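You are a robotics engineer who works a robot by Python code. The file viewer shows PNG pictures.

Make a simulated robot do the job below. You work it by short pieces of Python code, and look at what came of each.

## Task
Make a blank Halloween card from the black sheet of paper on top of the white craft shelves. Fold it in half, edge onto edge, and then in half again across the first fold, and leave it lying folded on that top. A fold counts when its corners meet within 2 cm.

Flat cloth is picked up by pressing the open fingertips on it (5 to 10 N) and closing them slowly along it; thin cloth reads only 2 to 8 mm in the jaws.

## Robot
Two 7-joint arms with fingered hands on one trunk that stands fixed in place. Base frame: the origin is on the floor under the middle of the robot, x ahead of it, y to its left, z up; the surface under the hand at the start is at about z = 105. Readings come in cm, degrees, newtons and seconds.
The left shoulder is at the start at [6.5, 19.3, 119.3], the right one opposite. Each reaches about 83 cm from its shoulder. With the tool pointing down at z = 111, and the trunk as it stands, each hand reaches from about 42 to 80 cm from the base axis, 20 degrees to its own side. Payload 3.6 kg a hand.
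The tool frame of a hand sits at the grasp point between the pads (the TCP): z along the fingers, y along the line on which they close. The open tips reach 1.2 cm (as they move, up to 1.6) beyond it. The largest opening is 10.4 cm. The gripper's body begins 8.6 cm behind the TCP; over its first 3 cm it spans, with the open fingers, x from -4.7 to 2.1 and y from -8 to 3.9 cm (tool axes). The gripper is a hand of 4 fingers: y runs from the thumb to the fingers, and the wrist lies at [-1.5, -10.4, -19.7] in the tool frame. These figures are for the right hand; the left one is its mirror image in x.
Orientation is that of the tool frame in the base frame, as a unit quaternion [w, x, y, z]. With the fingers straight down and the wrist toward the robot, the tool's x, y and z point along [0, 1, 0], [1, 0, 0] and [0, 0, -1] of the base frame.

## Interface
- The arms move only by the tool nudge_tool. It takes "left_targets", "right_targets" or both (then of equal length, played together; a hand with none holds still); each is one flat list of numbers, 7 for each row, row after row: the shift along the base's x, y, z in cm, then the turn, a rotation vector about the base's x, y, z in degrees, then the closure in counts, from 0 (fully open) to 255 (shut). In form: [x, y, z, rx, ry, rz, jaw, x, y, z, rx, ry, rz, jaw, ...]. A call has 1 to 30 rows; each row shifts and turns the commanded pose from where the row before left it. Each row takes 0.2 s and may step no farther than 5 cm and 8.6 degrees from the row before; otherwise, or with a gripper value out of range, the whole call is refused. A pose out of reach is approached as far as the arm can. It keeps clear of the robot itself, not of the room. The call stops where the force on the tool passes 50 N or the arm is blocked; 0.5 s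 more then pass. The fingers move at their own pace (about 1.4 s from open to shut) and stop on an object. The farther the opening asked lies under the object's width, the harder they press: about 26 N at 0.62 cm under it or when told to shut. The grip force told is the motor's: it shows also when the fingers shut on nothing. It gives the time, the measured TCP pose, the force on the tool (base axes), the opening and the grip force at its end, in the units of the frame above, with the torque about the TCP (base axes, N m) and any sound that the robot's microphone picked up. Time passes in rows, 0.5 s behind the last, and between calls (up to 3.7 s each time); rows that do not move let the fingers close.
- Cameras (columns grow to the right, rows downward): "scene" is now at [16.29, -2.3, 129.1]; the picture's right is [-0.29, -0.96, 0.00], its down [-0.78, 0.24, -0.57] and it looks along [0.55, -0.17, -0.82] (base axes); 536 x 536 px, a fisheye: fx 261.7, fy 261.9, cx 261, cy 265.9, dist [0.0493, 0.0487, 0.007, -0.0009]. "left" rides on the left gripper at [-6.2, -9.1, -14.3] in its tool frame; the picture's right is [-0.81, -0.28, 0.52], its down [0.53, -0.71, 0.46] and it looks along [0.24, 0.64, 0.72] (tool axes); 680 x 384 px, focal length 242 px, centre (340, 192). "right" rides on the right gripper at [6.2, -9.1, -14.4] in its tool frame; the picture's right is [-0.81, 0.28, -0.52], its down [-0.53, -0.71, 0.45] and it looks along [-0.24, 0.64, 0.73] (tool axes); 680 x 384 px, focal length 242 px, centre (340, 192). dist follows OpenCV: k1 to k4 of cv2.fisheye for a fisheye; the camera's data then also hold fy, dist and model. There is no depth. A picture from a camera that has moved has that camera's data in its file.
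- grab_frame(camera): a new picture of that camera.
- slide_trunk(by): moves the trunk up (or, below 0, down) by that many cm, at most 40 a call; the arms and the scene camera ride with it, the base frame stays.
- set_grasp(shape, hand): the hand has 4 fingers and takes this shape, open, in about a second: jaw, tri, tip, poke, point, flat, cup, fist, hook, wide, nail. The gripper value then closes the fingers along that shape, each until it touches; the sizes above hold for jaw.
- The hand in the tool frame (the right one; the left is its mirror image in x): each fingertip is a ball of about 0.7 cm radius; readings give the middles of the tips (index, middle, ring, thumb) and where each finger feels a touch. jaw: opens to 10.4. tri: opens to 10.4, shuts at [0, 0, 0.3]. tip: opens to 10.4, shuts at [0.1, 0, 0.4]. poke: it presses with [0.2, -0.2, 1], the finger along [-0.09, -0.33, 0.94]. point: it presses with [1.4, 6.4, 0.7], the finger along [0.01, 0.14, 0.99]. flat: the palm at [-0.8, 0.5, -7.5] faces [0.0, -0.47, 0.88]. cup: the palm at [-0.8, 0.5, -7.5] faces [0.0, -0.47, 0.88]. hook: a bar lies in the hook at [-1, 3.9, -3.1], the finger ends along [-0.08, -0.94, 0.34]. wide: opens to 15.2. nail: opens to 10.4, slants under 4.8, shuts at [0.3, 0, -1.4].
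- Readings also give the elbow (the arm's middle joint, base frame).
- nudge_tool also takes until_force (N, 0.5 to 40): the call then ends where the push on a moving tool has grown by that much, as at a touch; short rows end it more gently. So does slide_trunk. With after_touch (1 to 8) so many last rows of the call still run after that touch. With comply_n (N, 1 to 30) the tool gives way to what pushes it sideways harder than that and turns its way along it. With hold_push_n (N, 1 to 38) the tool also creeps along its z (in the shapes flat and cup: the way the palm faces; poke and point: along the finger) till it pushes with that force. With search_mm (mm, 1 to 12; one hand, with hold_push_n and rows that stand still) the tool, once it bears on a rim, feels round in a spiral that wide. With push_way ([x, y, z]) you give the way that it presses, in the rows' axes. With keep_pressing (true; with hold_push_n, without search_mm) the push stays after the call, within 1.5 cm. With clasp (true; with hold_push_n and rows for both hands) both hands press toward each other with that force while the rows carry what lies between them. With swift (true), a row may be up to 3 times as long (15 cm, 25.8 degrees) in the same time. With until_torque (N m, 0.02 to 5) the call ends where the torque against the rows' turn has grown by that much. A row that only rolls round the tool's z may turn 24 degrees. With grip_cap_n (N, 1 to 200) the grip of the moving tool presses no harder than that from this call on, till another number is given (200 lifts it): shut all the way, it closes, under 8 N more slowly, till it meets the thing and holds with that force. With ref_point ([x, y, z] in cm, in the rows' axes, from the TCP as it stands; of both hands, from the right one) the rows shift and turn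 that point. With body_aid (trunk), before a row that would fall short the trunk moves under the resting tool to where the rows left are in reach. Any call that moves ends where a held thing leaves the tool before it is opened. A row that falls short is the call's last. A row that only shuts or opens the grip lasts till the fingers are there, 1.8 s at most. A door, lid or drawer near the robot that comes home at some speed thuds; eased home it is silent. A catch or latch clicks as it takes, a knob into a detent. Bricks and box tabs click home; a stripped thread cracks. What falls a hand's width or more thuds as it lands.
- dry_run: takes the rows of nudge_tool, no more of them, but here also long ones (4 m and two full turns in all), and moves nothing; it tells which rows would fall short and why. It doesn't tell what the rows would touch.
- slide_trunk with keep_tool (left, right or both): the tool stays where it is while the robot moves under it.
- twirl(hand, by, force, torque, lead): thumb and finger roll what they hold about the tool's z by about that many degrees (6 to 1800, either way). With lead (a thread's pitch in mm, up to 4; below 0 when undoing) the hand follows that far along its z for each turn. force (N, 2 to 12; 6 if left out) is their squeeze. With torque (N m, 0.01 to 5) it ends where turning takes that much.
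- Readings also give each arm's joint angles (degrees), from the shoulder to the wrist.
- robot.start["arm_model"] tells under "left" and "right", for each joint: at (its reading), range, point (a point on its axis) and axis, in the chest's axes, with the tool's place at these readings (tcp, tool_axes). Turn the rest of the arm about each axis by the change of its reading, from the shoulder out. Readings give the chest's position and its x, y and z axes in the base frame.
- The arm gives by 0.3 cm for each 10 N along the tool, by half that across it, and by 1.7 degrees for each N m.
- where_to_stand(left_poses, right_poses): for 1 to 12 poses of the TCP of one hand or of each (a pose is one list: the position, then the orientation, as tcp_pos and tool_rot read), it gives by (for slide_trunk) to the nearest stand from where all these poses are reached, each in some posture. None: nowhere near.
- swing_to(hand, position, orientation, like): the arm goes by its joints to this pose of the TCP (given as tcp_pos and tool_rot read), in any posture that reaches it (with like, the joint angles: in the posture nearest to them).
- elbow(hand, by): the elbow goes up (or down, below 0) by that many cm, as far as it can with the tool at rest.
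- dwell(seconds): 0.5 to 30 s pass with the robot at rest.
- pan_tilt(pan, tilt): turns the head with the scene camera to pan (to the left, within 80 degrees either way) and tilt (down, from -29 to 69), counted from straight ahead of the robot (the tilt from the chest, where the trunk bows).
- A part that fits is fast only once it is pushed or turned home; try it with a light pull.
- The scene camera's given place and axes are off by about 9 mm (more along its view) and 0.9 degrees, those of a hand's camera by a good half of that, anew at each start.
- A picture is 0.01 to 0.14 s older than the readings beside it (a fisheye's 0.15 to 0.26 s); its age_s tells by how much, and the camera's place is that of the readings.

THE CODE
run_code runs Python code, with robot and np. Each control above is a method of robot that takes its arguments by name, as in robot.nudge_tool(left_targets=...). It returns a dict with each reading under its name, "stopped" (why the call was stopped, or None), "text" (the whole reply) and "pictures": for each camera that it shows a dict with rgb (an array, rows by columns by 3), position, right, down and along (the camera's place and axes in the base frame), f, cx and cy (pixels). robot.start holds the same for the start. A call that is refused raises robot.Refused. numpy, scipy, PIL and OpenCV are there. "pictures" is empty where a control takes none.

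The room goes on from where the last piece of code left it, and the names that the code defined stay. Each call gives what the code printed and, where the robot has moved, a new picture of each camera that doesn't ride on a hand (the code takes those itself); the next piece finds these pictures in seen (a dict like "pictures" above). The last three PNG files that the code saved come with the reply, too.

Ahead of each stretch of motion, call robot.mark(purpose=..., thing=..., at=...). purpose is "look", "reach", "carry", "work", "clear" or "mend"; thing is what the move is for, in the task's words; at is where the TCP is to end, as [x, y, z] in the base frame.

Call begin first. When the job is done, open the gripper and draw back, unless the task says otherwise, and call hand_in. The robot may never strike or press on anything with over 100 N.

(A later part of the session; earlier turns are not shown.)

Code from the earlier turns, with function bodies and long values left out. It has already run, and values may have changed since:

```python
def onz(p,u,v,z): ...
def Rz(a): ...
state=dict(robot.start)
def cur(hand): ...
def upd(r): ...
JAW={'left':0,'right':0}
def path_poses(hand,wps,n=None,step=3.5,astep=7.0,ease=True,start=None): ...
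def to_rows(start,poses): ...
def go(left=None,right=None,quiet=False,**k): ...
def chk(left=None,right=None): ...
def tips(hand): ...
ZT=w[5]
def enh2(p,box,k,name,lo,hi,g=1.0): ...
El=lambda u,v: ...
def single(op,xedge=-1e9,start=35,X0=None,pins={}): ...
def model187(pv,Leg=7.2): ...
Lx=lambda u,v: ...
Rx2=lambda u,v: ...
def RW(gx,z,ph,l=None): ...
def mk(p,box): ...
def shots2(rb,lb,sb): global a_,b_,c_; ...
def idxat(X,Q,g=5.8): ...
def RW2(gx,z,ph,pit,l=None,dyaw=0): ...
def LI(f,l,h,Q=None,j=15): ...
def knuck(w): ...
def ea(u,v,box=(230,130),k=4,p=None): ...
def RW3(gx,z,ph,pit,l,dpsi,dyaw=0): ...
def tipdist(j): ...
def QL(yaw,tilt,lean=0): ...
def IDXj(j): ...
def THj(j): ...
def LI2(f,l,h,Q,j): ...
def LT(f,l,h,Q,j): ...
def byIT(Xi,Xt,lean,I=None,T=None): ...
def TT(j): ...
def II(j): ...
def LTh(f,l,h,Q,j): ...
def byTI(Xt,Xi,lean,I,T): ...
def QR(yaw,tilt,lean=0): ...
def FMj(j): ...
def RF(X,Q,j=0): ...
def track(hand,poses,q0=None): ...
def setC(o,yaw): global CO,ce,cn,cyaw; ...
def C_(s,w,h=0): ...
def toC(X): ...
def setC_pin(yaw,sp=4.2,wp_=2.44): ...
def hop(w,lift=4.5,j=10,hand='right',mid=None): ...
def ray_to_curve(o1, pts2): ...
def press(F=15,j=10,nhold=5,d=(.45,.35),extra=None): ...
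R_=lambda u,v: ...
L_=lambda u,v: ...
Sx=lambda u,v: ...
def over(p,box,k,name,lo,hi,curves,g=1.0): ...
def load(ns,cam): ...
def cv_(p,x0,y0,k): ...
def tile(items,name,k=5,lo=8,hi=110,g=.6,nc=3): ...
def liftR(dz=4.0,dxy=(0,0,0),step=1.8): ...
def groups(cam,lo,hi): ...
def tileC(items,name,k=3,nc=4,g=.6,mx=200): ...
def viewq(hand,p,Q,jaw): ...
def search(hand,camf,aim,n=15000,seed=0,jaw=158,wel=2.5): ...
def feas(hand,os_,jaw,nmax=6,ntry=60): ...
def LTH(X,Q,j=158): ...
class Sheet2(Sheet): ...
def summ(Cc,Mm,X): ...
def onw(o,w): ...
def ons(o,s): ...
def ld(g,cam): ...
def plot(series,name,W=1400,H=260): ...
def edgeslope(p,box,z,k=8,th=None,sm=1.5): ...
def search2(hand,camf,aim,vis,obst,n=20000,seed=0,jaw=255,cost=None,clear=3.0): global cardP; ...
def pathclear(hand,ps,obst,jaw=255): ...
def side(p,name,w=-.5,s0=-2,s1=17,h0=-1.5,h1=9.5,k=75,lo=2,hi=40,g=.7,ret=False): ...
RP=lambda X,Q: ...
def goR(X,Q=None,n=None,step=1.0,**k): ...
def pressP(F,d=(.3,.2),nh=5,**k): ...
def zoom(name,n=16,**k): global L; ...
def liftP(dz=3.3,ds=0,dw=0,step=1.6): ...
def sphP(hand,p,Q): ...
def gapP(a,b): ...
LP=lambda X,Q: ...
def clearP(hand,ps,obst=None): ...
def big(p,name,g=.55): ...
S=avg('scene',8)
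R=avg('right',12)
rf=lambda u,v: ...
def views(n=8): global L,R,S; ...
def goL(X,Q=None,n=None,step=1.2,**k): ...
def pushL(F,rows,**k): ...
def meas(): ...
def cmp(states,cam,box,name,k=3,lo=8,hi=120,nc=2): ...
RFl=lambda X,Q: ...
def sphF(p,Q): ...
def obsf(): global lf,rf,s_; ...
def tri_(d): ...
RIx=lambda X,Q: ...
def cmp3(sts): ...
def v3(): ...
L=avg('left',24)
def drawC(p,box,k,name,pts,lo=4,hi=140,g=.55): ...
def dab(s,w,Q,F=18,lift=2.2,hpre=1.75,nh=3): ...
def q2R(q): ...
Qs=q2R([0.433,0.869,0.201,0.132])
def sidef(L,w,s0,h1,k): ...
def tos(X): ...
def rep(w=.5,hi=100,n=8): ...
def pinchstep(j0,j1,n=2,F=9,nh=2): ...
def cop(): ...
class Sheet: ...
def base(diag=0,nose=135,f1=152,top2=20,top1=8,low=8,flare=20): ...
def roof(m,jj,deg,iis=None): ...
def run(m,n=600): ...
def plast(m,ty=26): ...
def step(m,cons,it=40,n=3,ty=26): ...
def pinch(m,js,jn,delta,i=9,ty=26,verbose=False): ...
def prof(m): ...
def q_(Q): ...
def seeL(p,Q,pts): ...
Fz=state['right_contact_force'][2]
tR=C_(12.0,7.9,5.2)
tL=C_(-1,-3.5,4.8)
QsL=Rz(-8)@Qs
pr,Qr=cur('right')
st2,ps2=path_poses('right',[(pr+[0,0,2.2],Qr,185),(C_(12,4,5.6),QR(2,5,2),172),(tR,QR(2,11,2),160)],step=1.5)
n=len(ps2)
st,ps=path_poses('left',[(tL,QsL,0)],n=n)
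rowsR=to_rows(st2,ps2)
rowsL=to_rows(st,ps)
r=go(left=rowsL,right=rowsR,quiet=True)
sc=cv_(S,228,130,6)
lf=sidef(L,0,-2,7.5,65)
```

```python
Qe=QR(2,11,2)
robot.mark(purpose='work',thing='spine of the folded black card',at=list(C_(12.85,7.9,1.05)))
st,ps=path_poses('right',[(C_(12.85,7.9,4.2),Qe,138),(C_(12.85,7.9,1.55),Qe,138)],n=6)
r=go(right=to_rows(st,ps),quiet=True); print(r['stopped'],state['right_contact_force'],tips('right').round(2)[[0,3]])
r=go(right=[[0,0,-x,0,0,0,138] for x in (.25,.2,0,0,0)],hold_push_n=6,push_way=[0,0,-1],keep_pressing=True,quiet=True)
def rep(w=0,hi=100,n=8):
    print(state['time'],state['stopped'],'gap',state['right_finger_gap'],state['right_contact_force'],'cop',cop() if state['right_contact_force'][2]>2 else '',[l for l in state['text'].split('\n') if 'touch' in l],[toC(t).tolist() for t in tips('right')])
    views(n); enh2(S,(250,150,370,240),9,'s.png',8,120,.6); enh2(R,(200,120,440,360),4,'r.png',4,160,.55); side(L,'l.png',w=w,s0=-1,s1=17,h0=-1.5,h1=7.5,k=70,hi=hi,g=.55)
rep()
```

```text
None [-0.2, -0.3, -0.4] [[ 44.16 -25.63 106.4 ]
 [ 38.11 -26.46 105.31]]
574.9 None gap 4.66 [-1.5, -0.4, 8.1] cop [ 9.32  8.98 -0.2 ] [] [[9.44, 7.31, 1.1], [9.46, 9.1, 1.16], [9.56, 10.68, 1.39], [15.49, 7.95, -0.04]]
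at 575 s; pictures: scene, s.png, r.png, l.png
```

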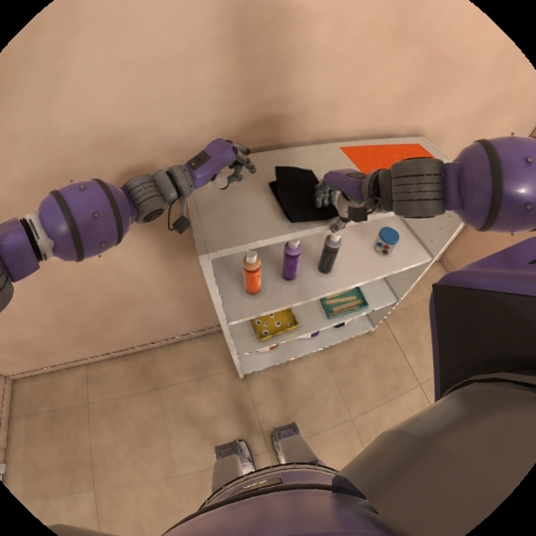

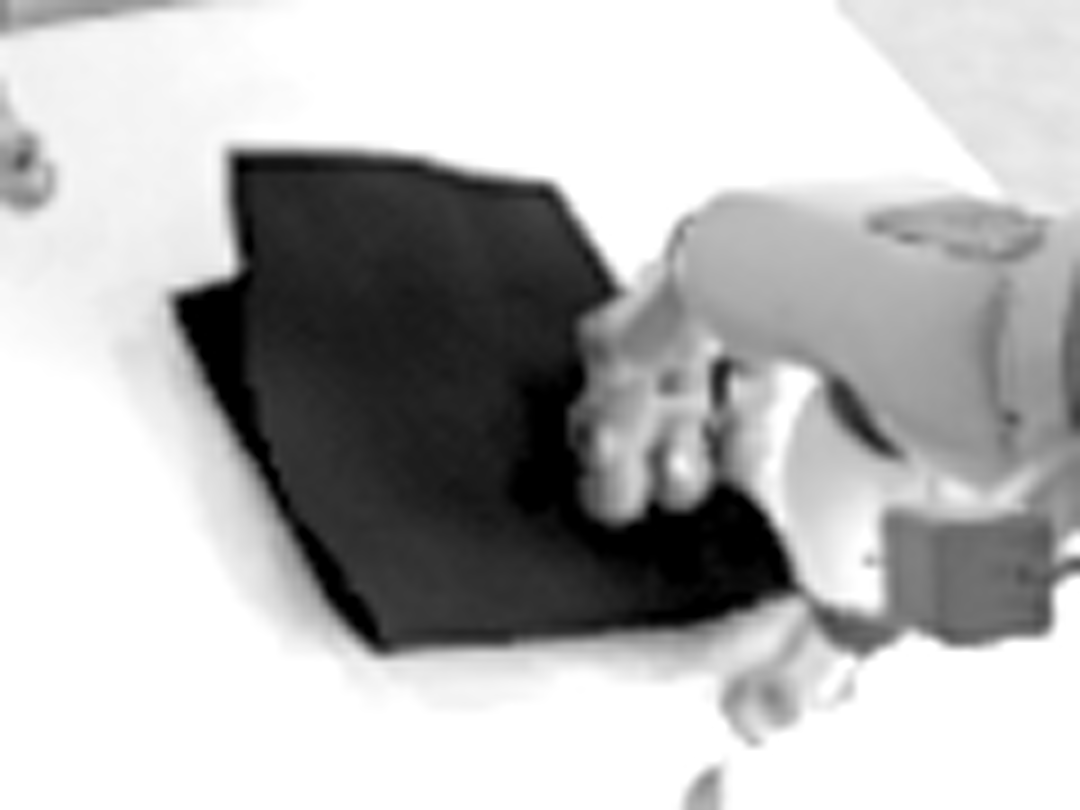

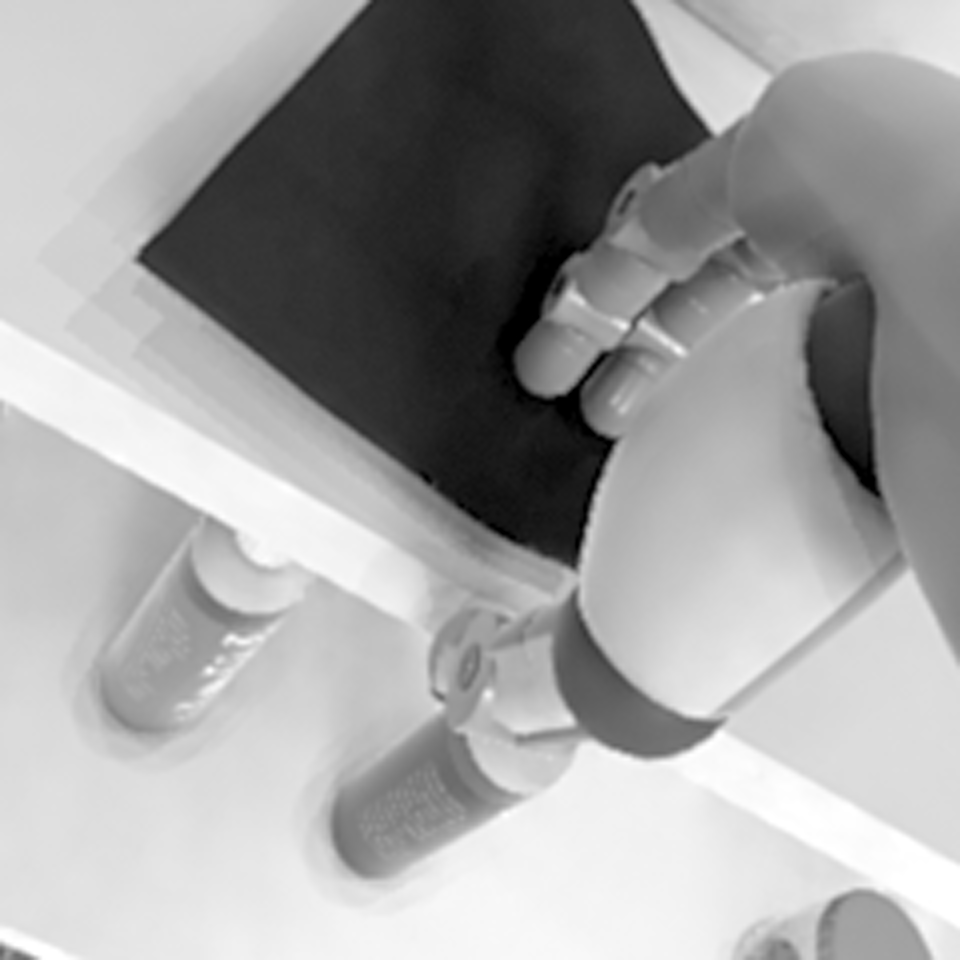

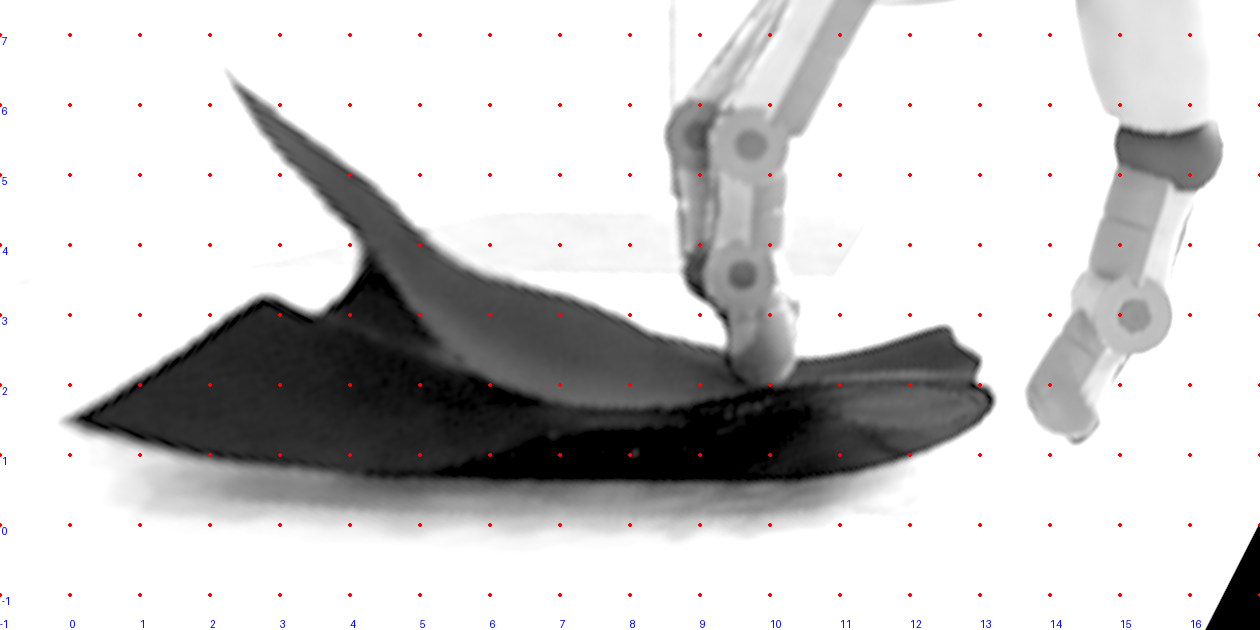

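```python
def pinchrows(j0,j1,n,rot=0,extra=0):
    rows=[]; rv=cn*rot/n
    for i in range(1,n+1):
        d=-ce*((j1-j0)*.0235+extra)/n; rows.append([d[0],d[1],0,rv[0],rv[1],0,j0+(j1-j0)*i/n])
    return rows
t=tips('right'); rp=list((t[0]+t[1])/2-[0,0,.7]-cur('right')[0])
r=go(right=pinchrows(138,172,4,rot=3,extra=0)+[[0,0,0,0,0,0,172]]*2,ref_point=rp,hold_push_n=7,push_way=[0,0,-1],keep_pressing=True,quiet=True)
rep()
```

```text
576.8 None gap 3.62 [1.4, 0.5, 6.4] cop [10.69  8.72 -0.03] [] [[11.01, 7.29, 0.94], [10.68, 9.09, 1.15], [11.19, 10.74, 1.27], [15.65, 7.87, 0.43]]
at 577 s; pictures: scene, s.png, r.png, l.png
```

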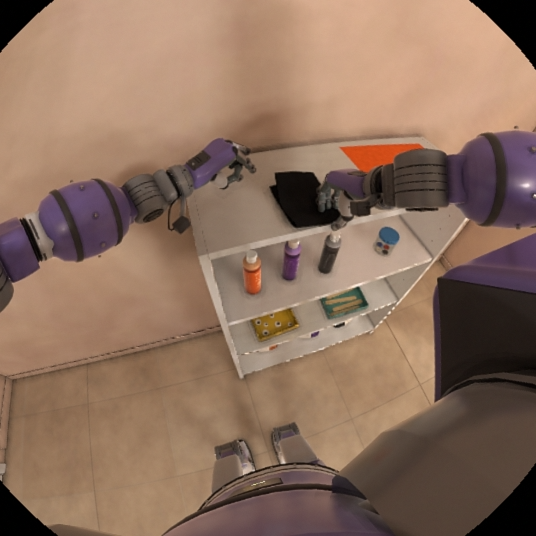

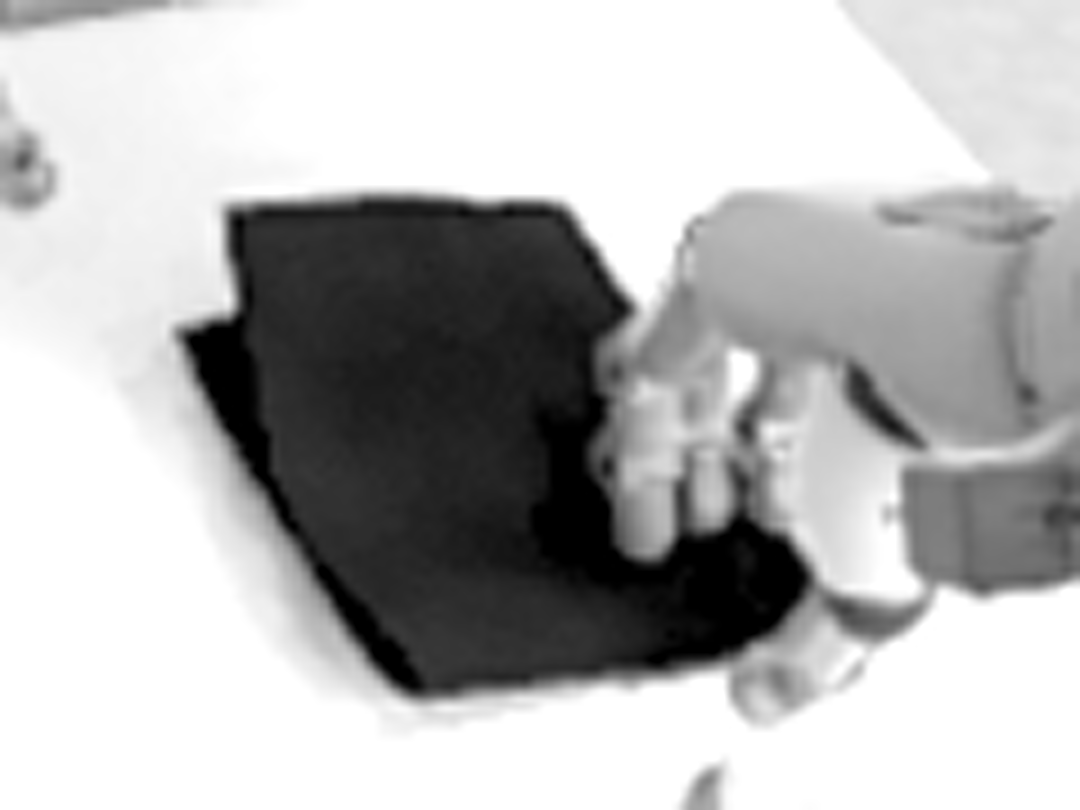

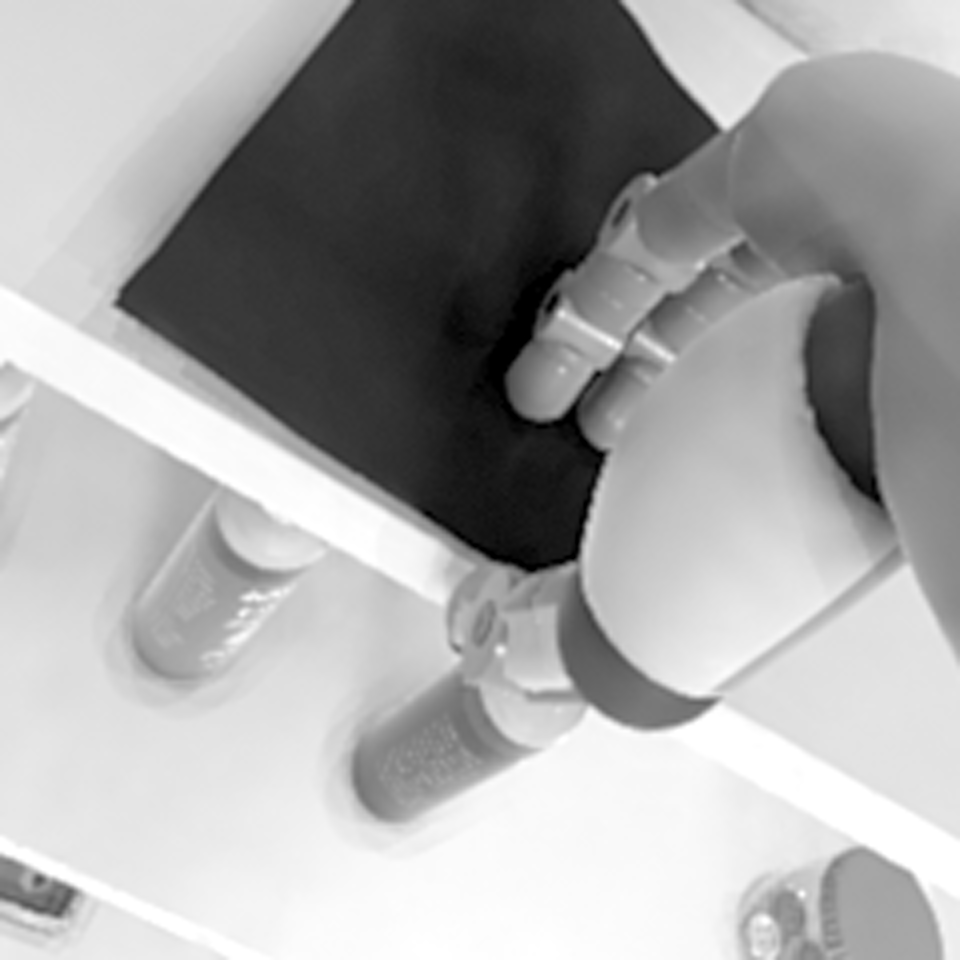

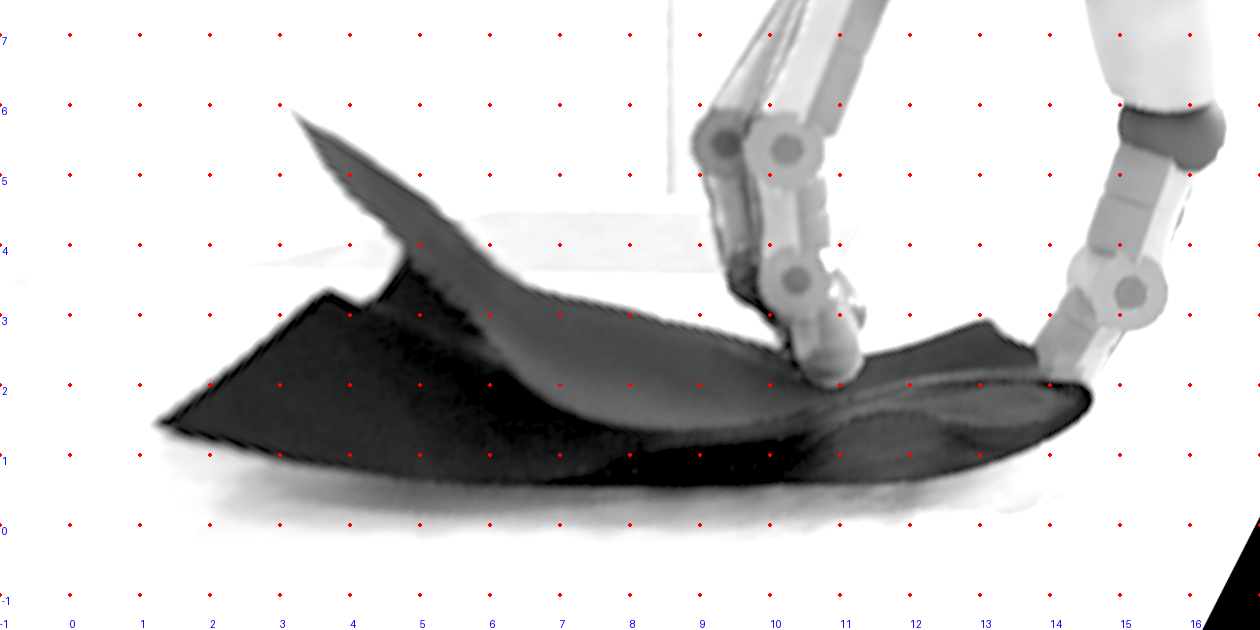

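```python
t=tips('right'); rp=list((t[0]+t[1])/2-[0,0,.7]-cur('right')[0])
def prow(j0,j1,rot=0,fing=0):
    # fing: how far the fingers move toward the robot in this row (cm)
    d=-ce*(fing-(j1-j0)*.0235); rv=cn*rot
    return [d[0],d[1],0,rv[0],rv[1],0,j1]
rows=[prow(172,160),prow(160,160,rot=4),prow(160,160,rot=3.5,fing=-.2),prow(160,168),prow(168,176),prow(176,176)]
r=go(right=rows,ref_point=rp,hold_push_n=7,push_way=[0,0,-1],keep_pressing=True,quiet=True)
rep(); side(L,'s.png',w=8,s0=8,s1=18,h0=-1.5,h1=6,k=110,hi=160,g=.55)
```

```text
578.5 None gap 3.14 [-0.6, 0.7, 5.8] cop [11.07  8.81  0.36] [] [[11.29, 7.41, 1.26], [10.73, 9.01, 1.16], [11.23, 10.72, 1.43], [15.08, 7.77, 1.32]]
at 578 s; pictures: scene, r.png, l.png, s.png
```

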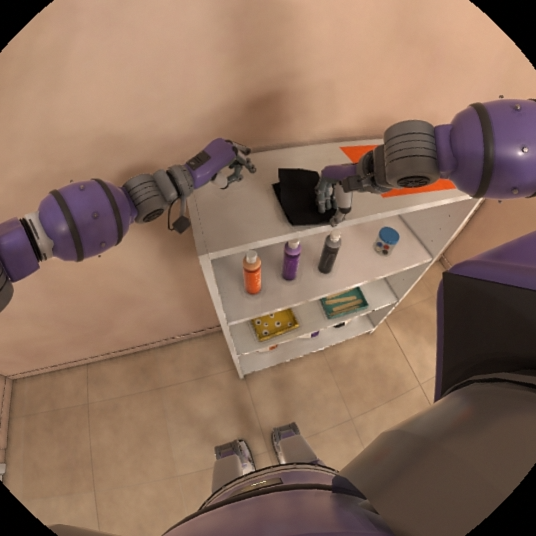

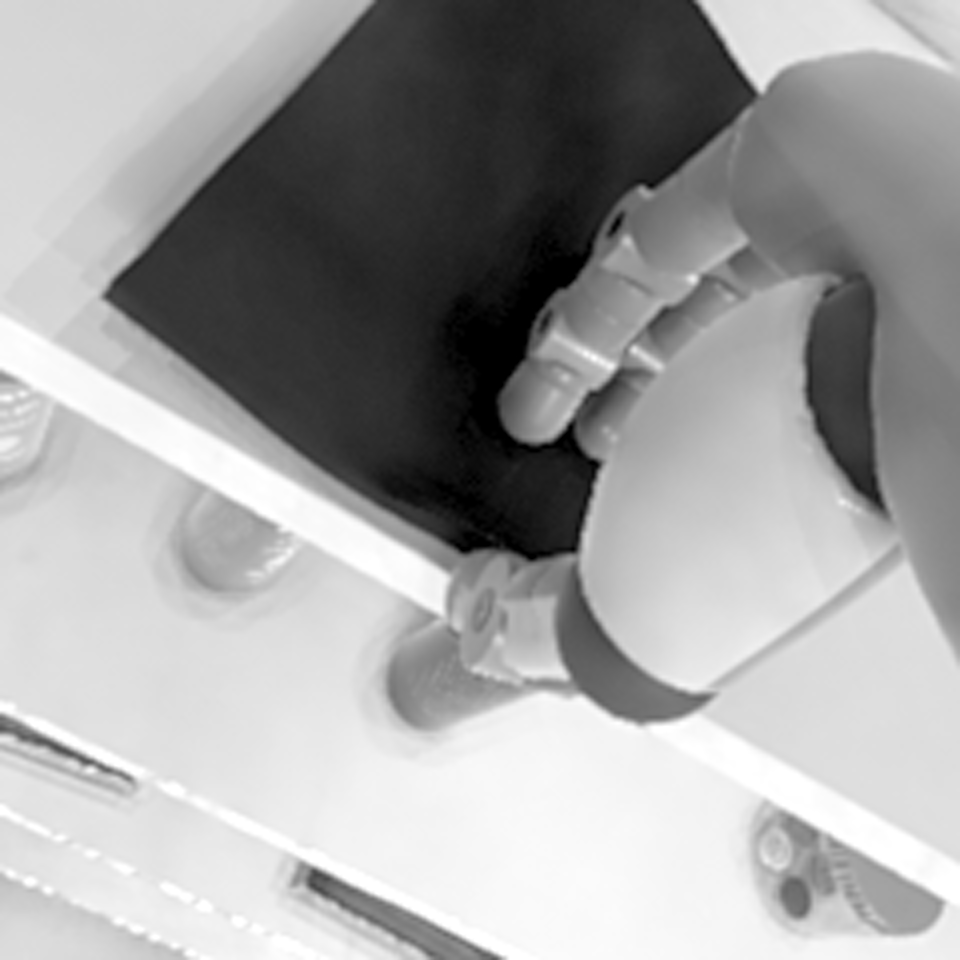

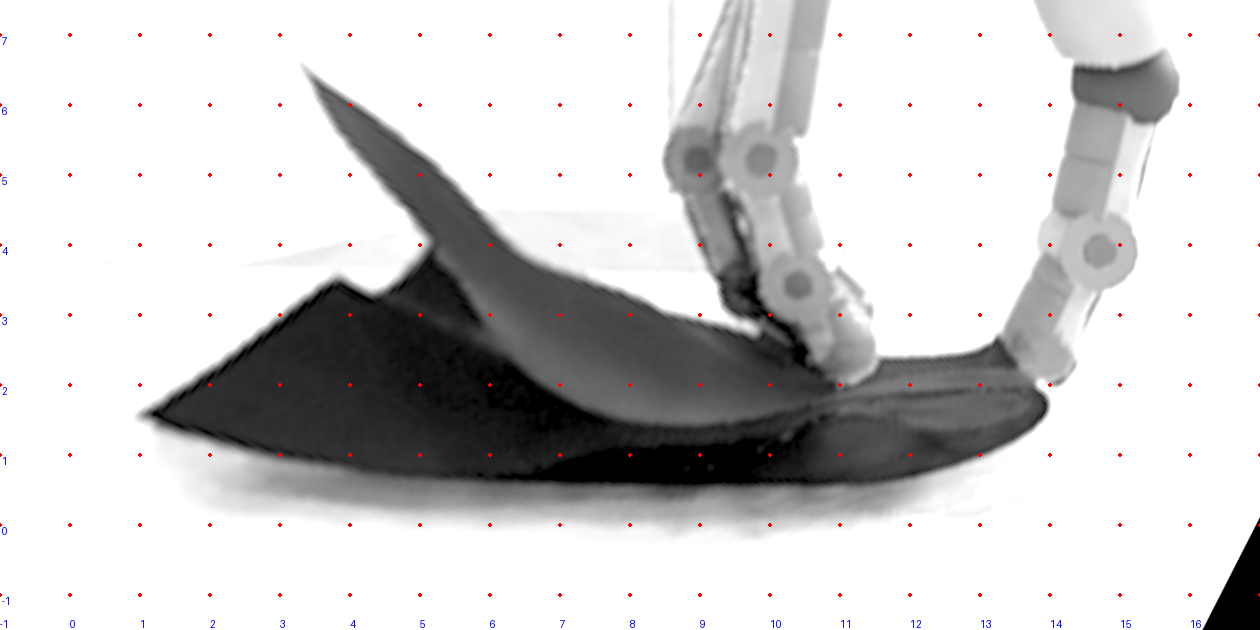

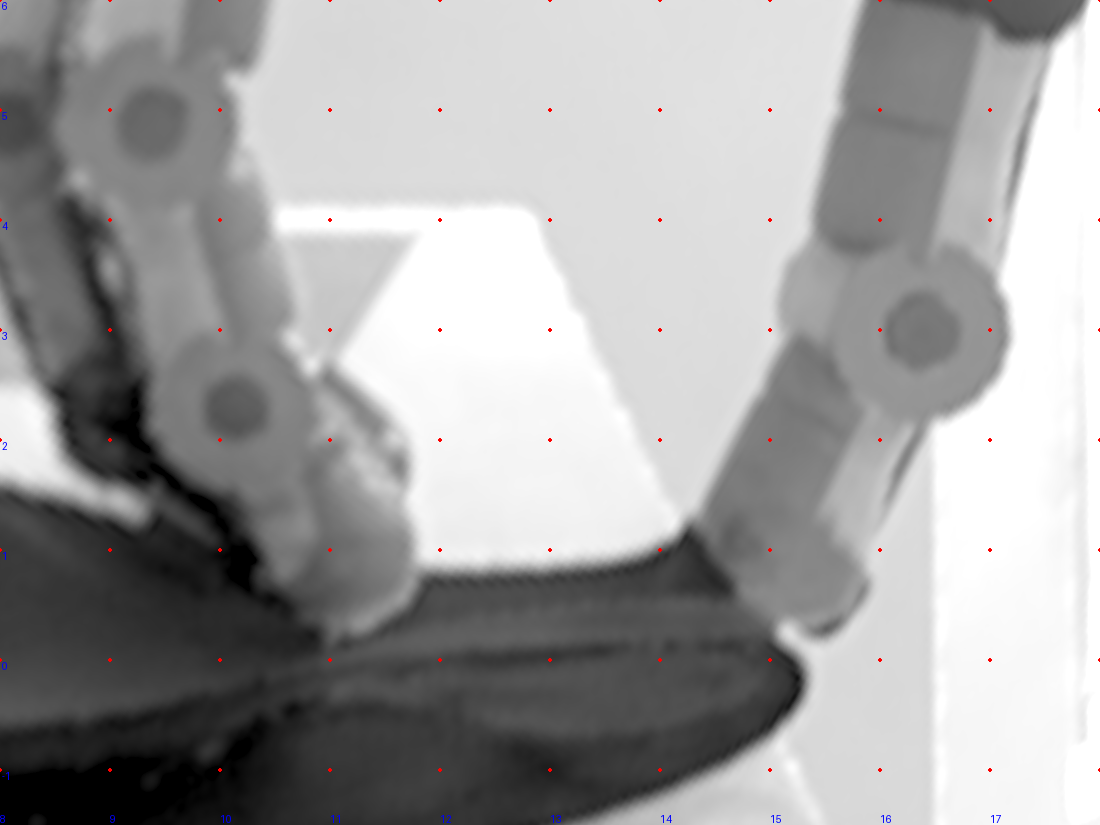

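```python
t=tips('right'); rp=list((t[0]+t[1])/2-[0,0,.7]-cur('right')[0])
rows=[prow(176,176,rot=-3.5,fing=-.15),prow(176,176,rot=-4,fing=-.1),prow(176,187,fing=.55),prow(187,187),prow(187,187)]
r=go(right=rows,ref_point=rp,hold_push_n=8,push_way=[0,0,-1],keep_pressing=True,quiet=True)
rep(); side(L,'s.png',w=8,s0=8,s1=18,h0=-1.5,h1=6,k=110,hi=160,g=.55)
```

```text
580.0 None gap 2.84 [-1.0, 0.7, 8.8] cop [12.75  8.44  0.19] ['right_touch: [-, -, -, [0.06, -1.78, 0.63]]'] [[11.54, 7.35, 1.31], [10.94, 8.95, 1.22], [11.71, 10.63, 1.4], [15.3, 7.68, 0.66]]
at 580 s; pictures: scene, r.png, l.png, s.png
```

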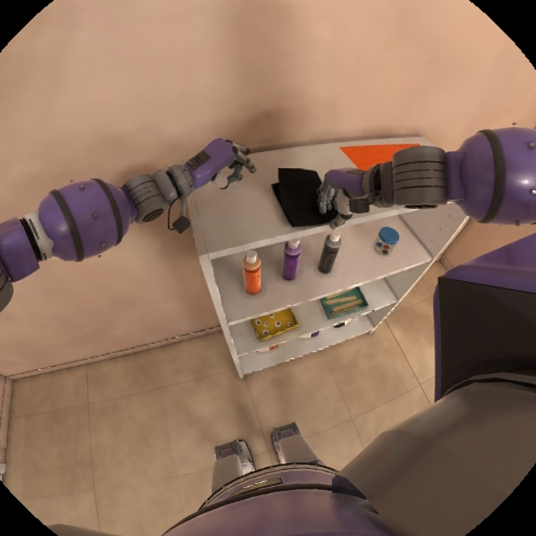

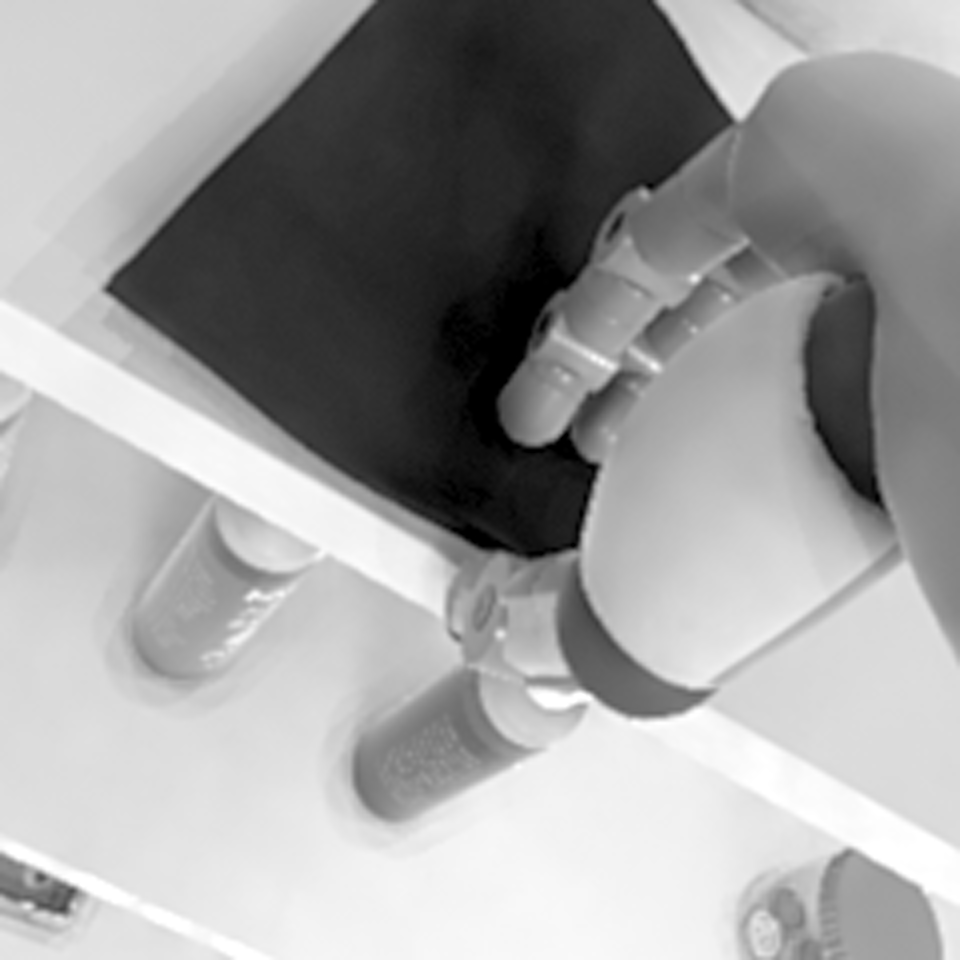

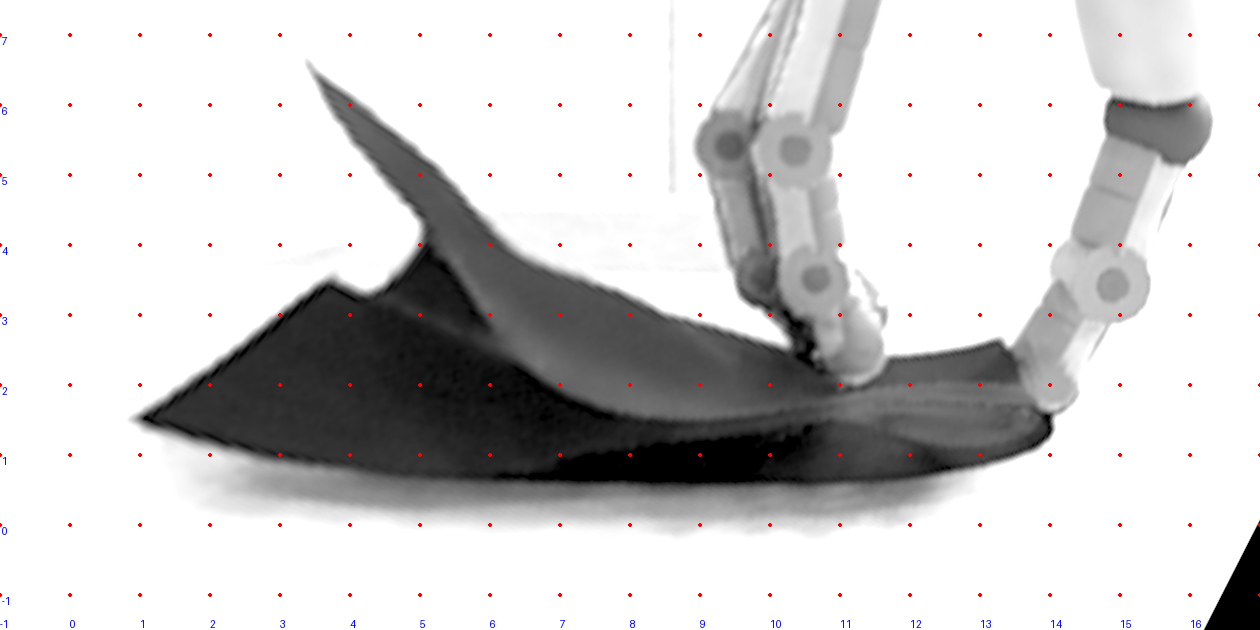

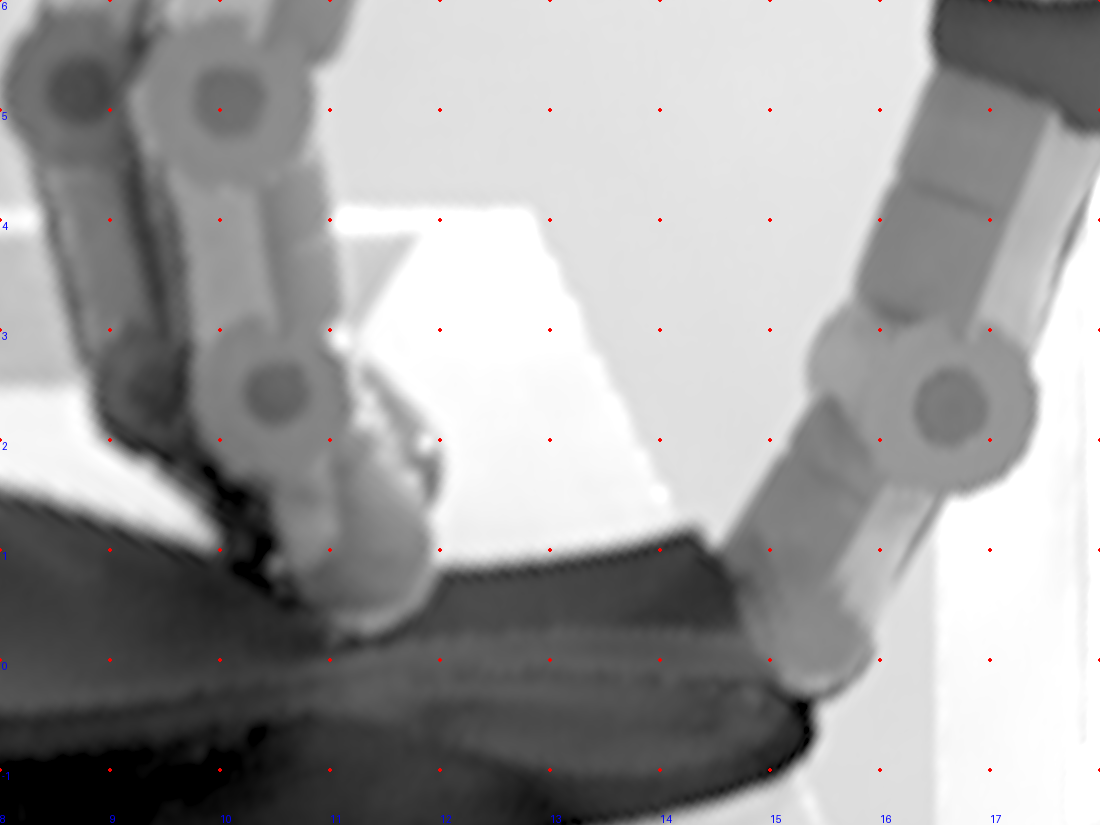

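```python
t=tips('right'); rp=list(t[3]+ce*.3-[0,0,.55]-cur('right')[0])
def trow(j0,j1,rot=0,th=0):
    # keeps the thumb in place; rot>0 lowers the fingers
    d=-ce*(th+(j1-j0)*.0235); rv=cn*rot
    return [d[0],d[1],0,rv[0],rv[1],0,j1]
rows=[trow(187,180,rot=-4),trow(180,168,rot=-3),trow(168,154,rot=0),trow(154,154,rot=0),trow(154,154,rot=4.5),trow(154,154,rot=4.5),trow(154,154),trow(154,154)]
r=go(right=rows,ref_point=rp,hold_push_n=7,push_way=[0,0,-1],keep_pressing=True,quiet=True)
rep(); side(L,'s.png',w=8,s0=8,s1=18,h0=-1.5,h1=6,k=110,hi=160,g=.55)
```

```text
582.1 None gap 4.21 [-2.1, 0.1, 8.8] cop [9.86 8.43 0.06] ['right_touch: [-, -, -, [-0.03, -2.47, 0.59]]'] [[9.62, 7.15, 1.11], [9.73, 8.91, 1.11], [9.6, 10.64, 1.35], [15.33, 7.72, 0.52]]
at 582 s; pictures: scene, r.png, l.png, s.png
```

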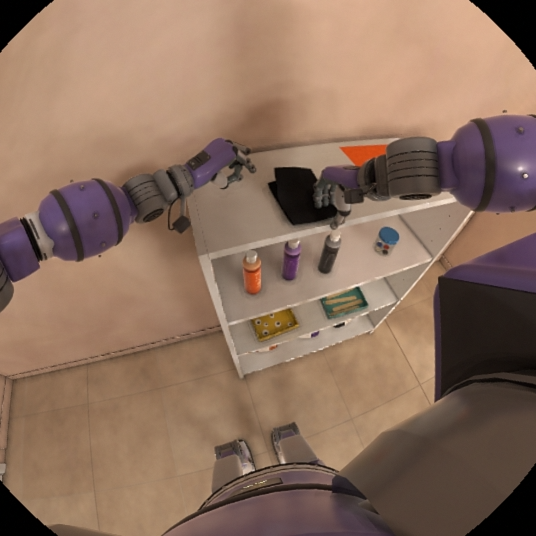

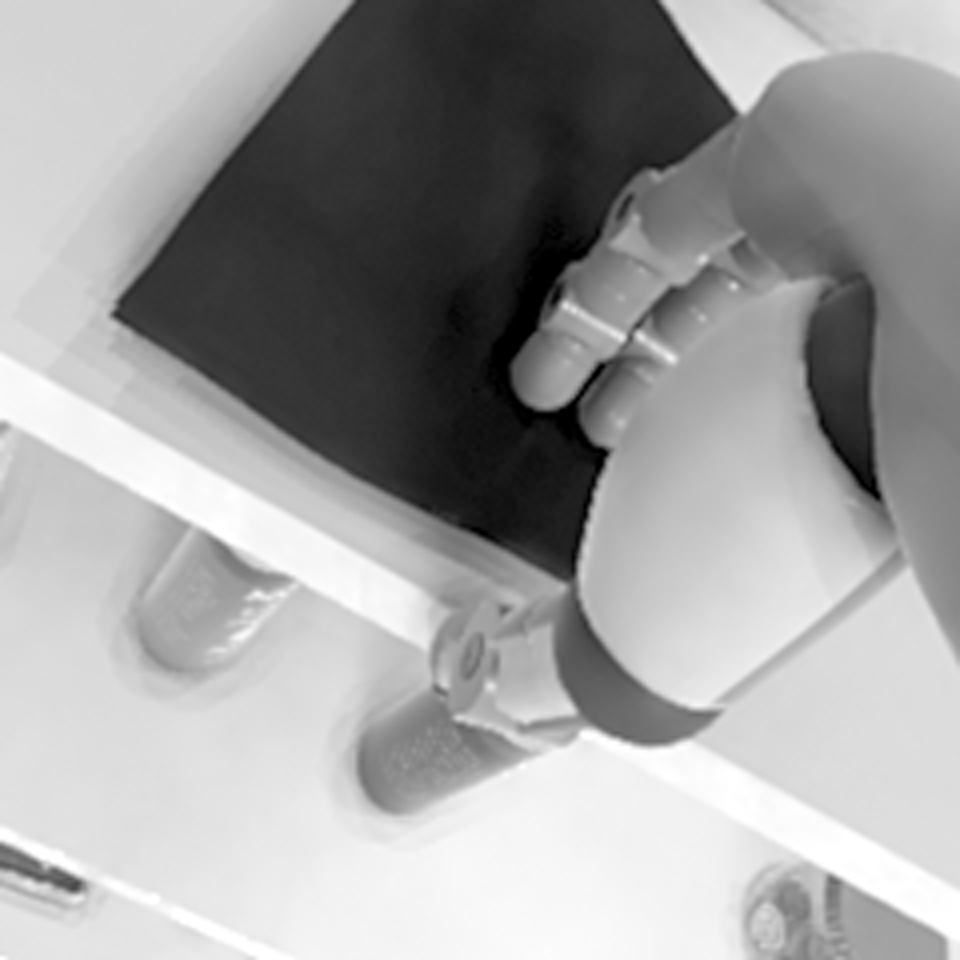

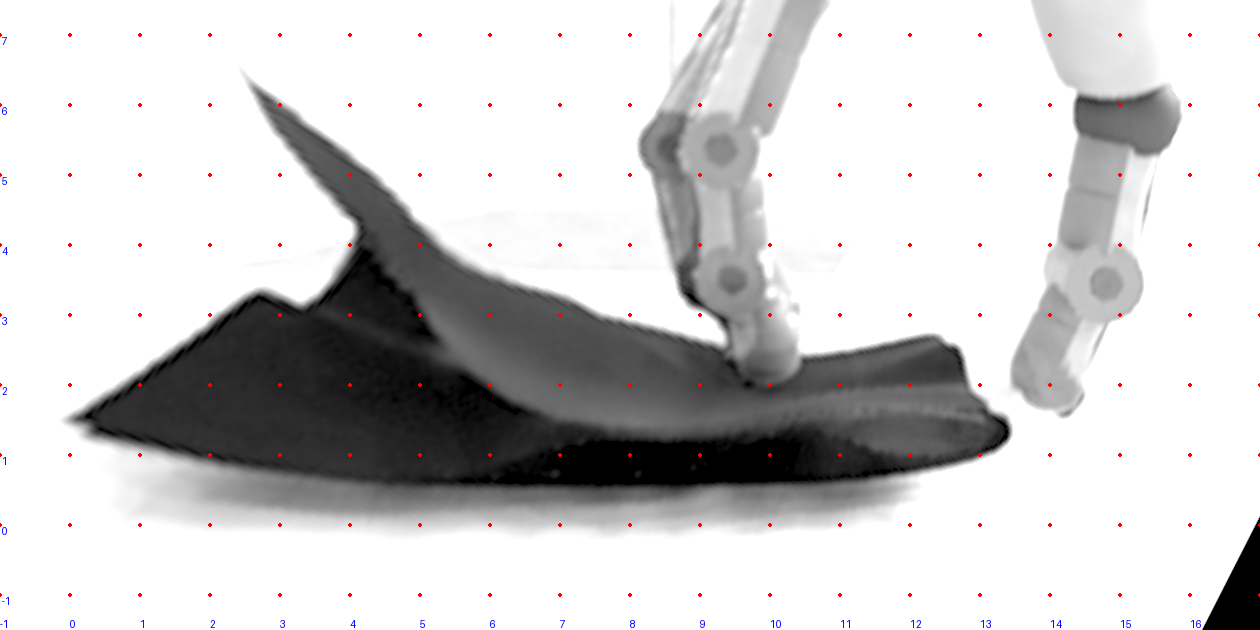

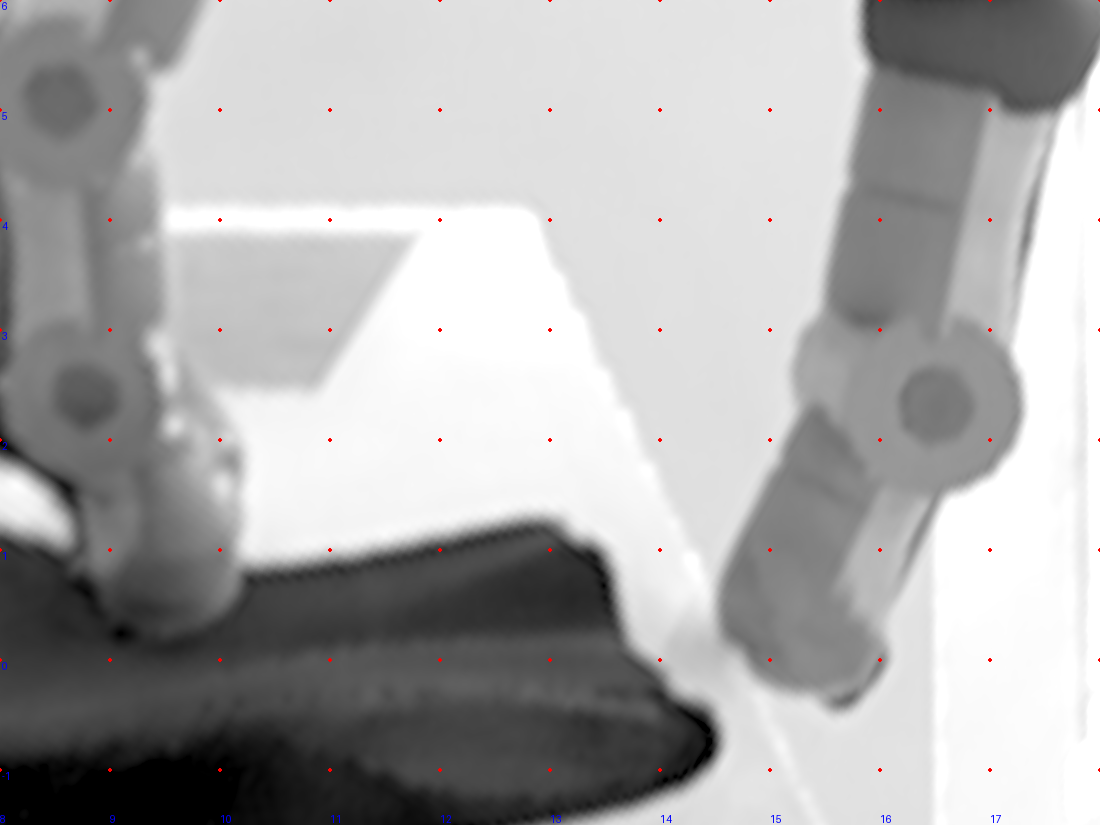

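```python
p,Qc=cur('right'); Fz=state['right_contact_force'][2]
p2=p+ce*(14*.0235-.1)
wps=[(p+[0,0,2.3],Qc,154),(p2+[0,0,2.5],Qc,140),(p2+[0,0,2.0],Qc,140),(p2+[0,0,.45],Qc,140)]
st,ps=path_poses('right',wps,step=.9); rows=to_rows((p-[0,0,.03*Fz],Qc),ps)
r=go(right=rows,quiet=True); print(r['stopped'],len(rows))
if not r['stopped']:
    r=go(right=[[0,0,-x,0,0,0,140] for x in (.25,.2,0,0)],hold_push_n=7,push_way=[0,0,-1],keep_pressing=True,quiet=True)
rep(); side(L,'s.png',w=8,s0=8,s1=18,h0=-1.5,h1=6,k=110,hi=160,g=.55)
```

```text
None 8
585.2 None gap 4.83 [-1.7, -0.4, 8.2] cop [9.89 8.83 0.13] ['right_touch: [-, -, -, [-0.05, -2.67, 0.62]]'] [[9.2, 7.38, 1.27], [9.21, 9.08, 1.21], [9.26, 10.8, 1.48], [15.51, 7.98, 0.47]]
at 585 s; pictures: scene, r.png, l.png, s.png
```

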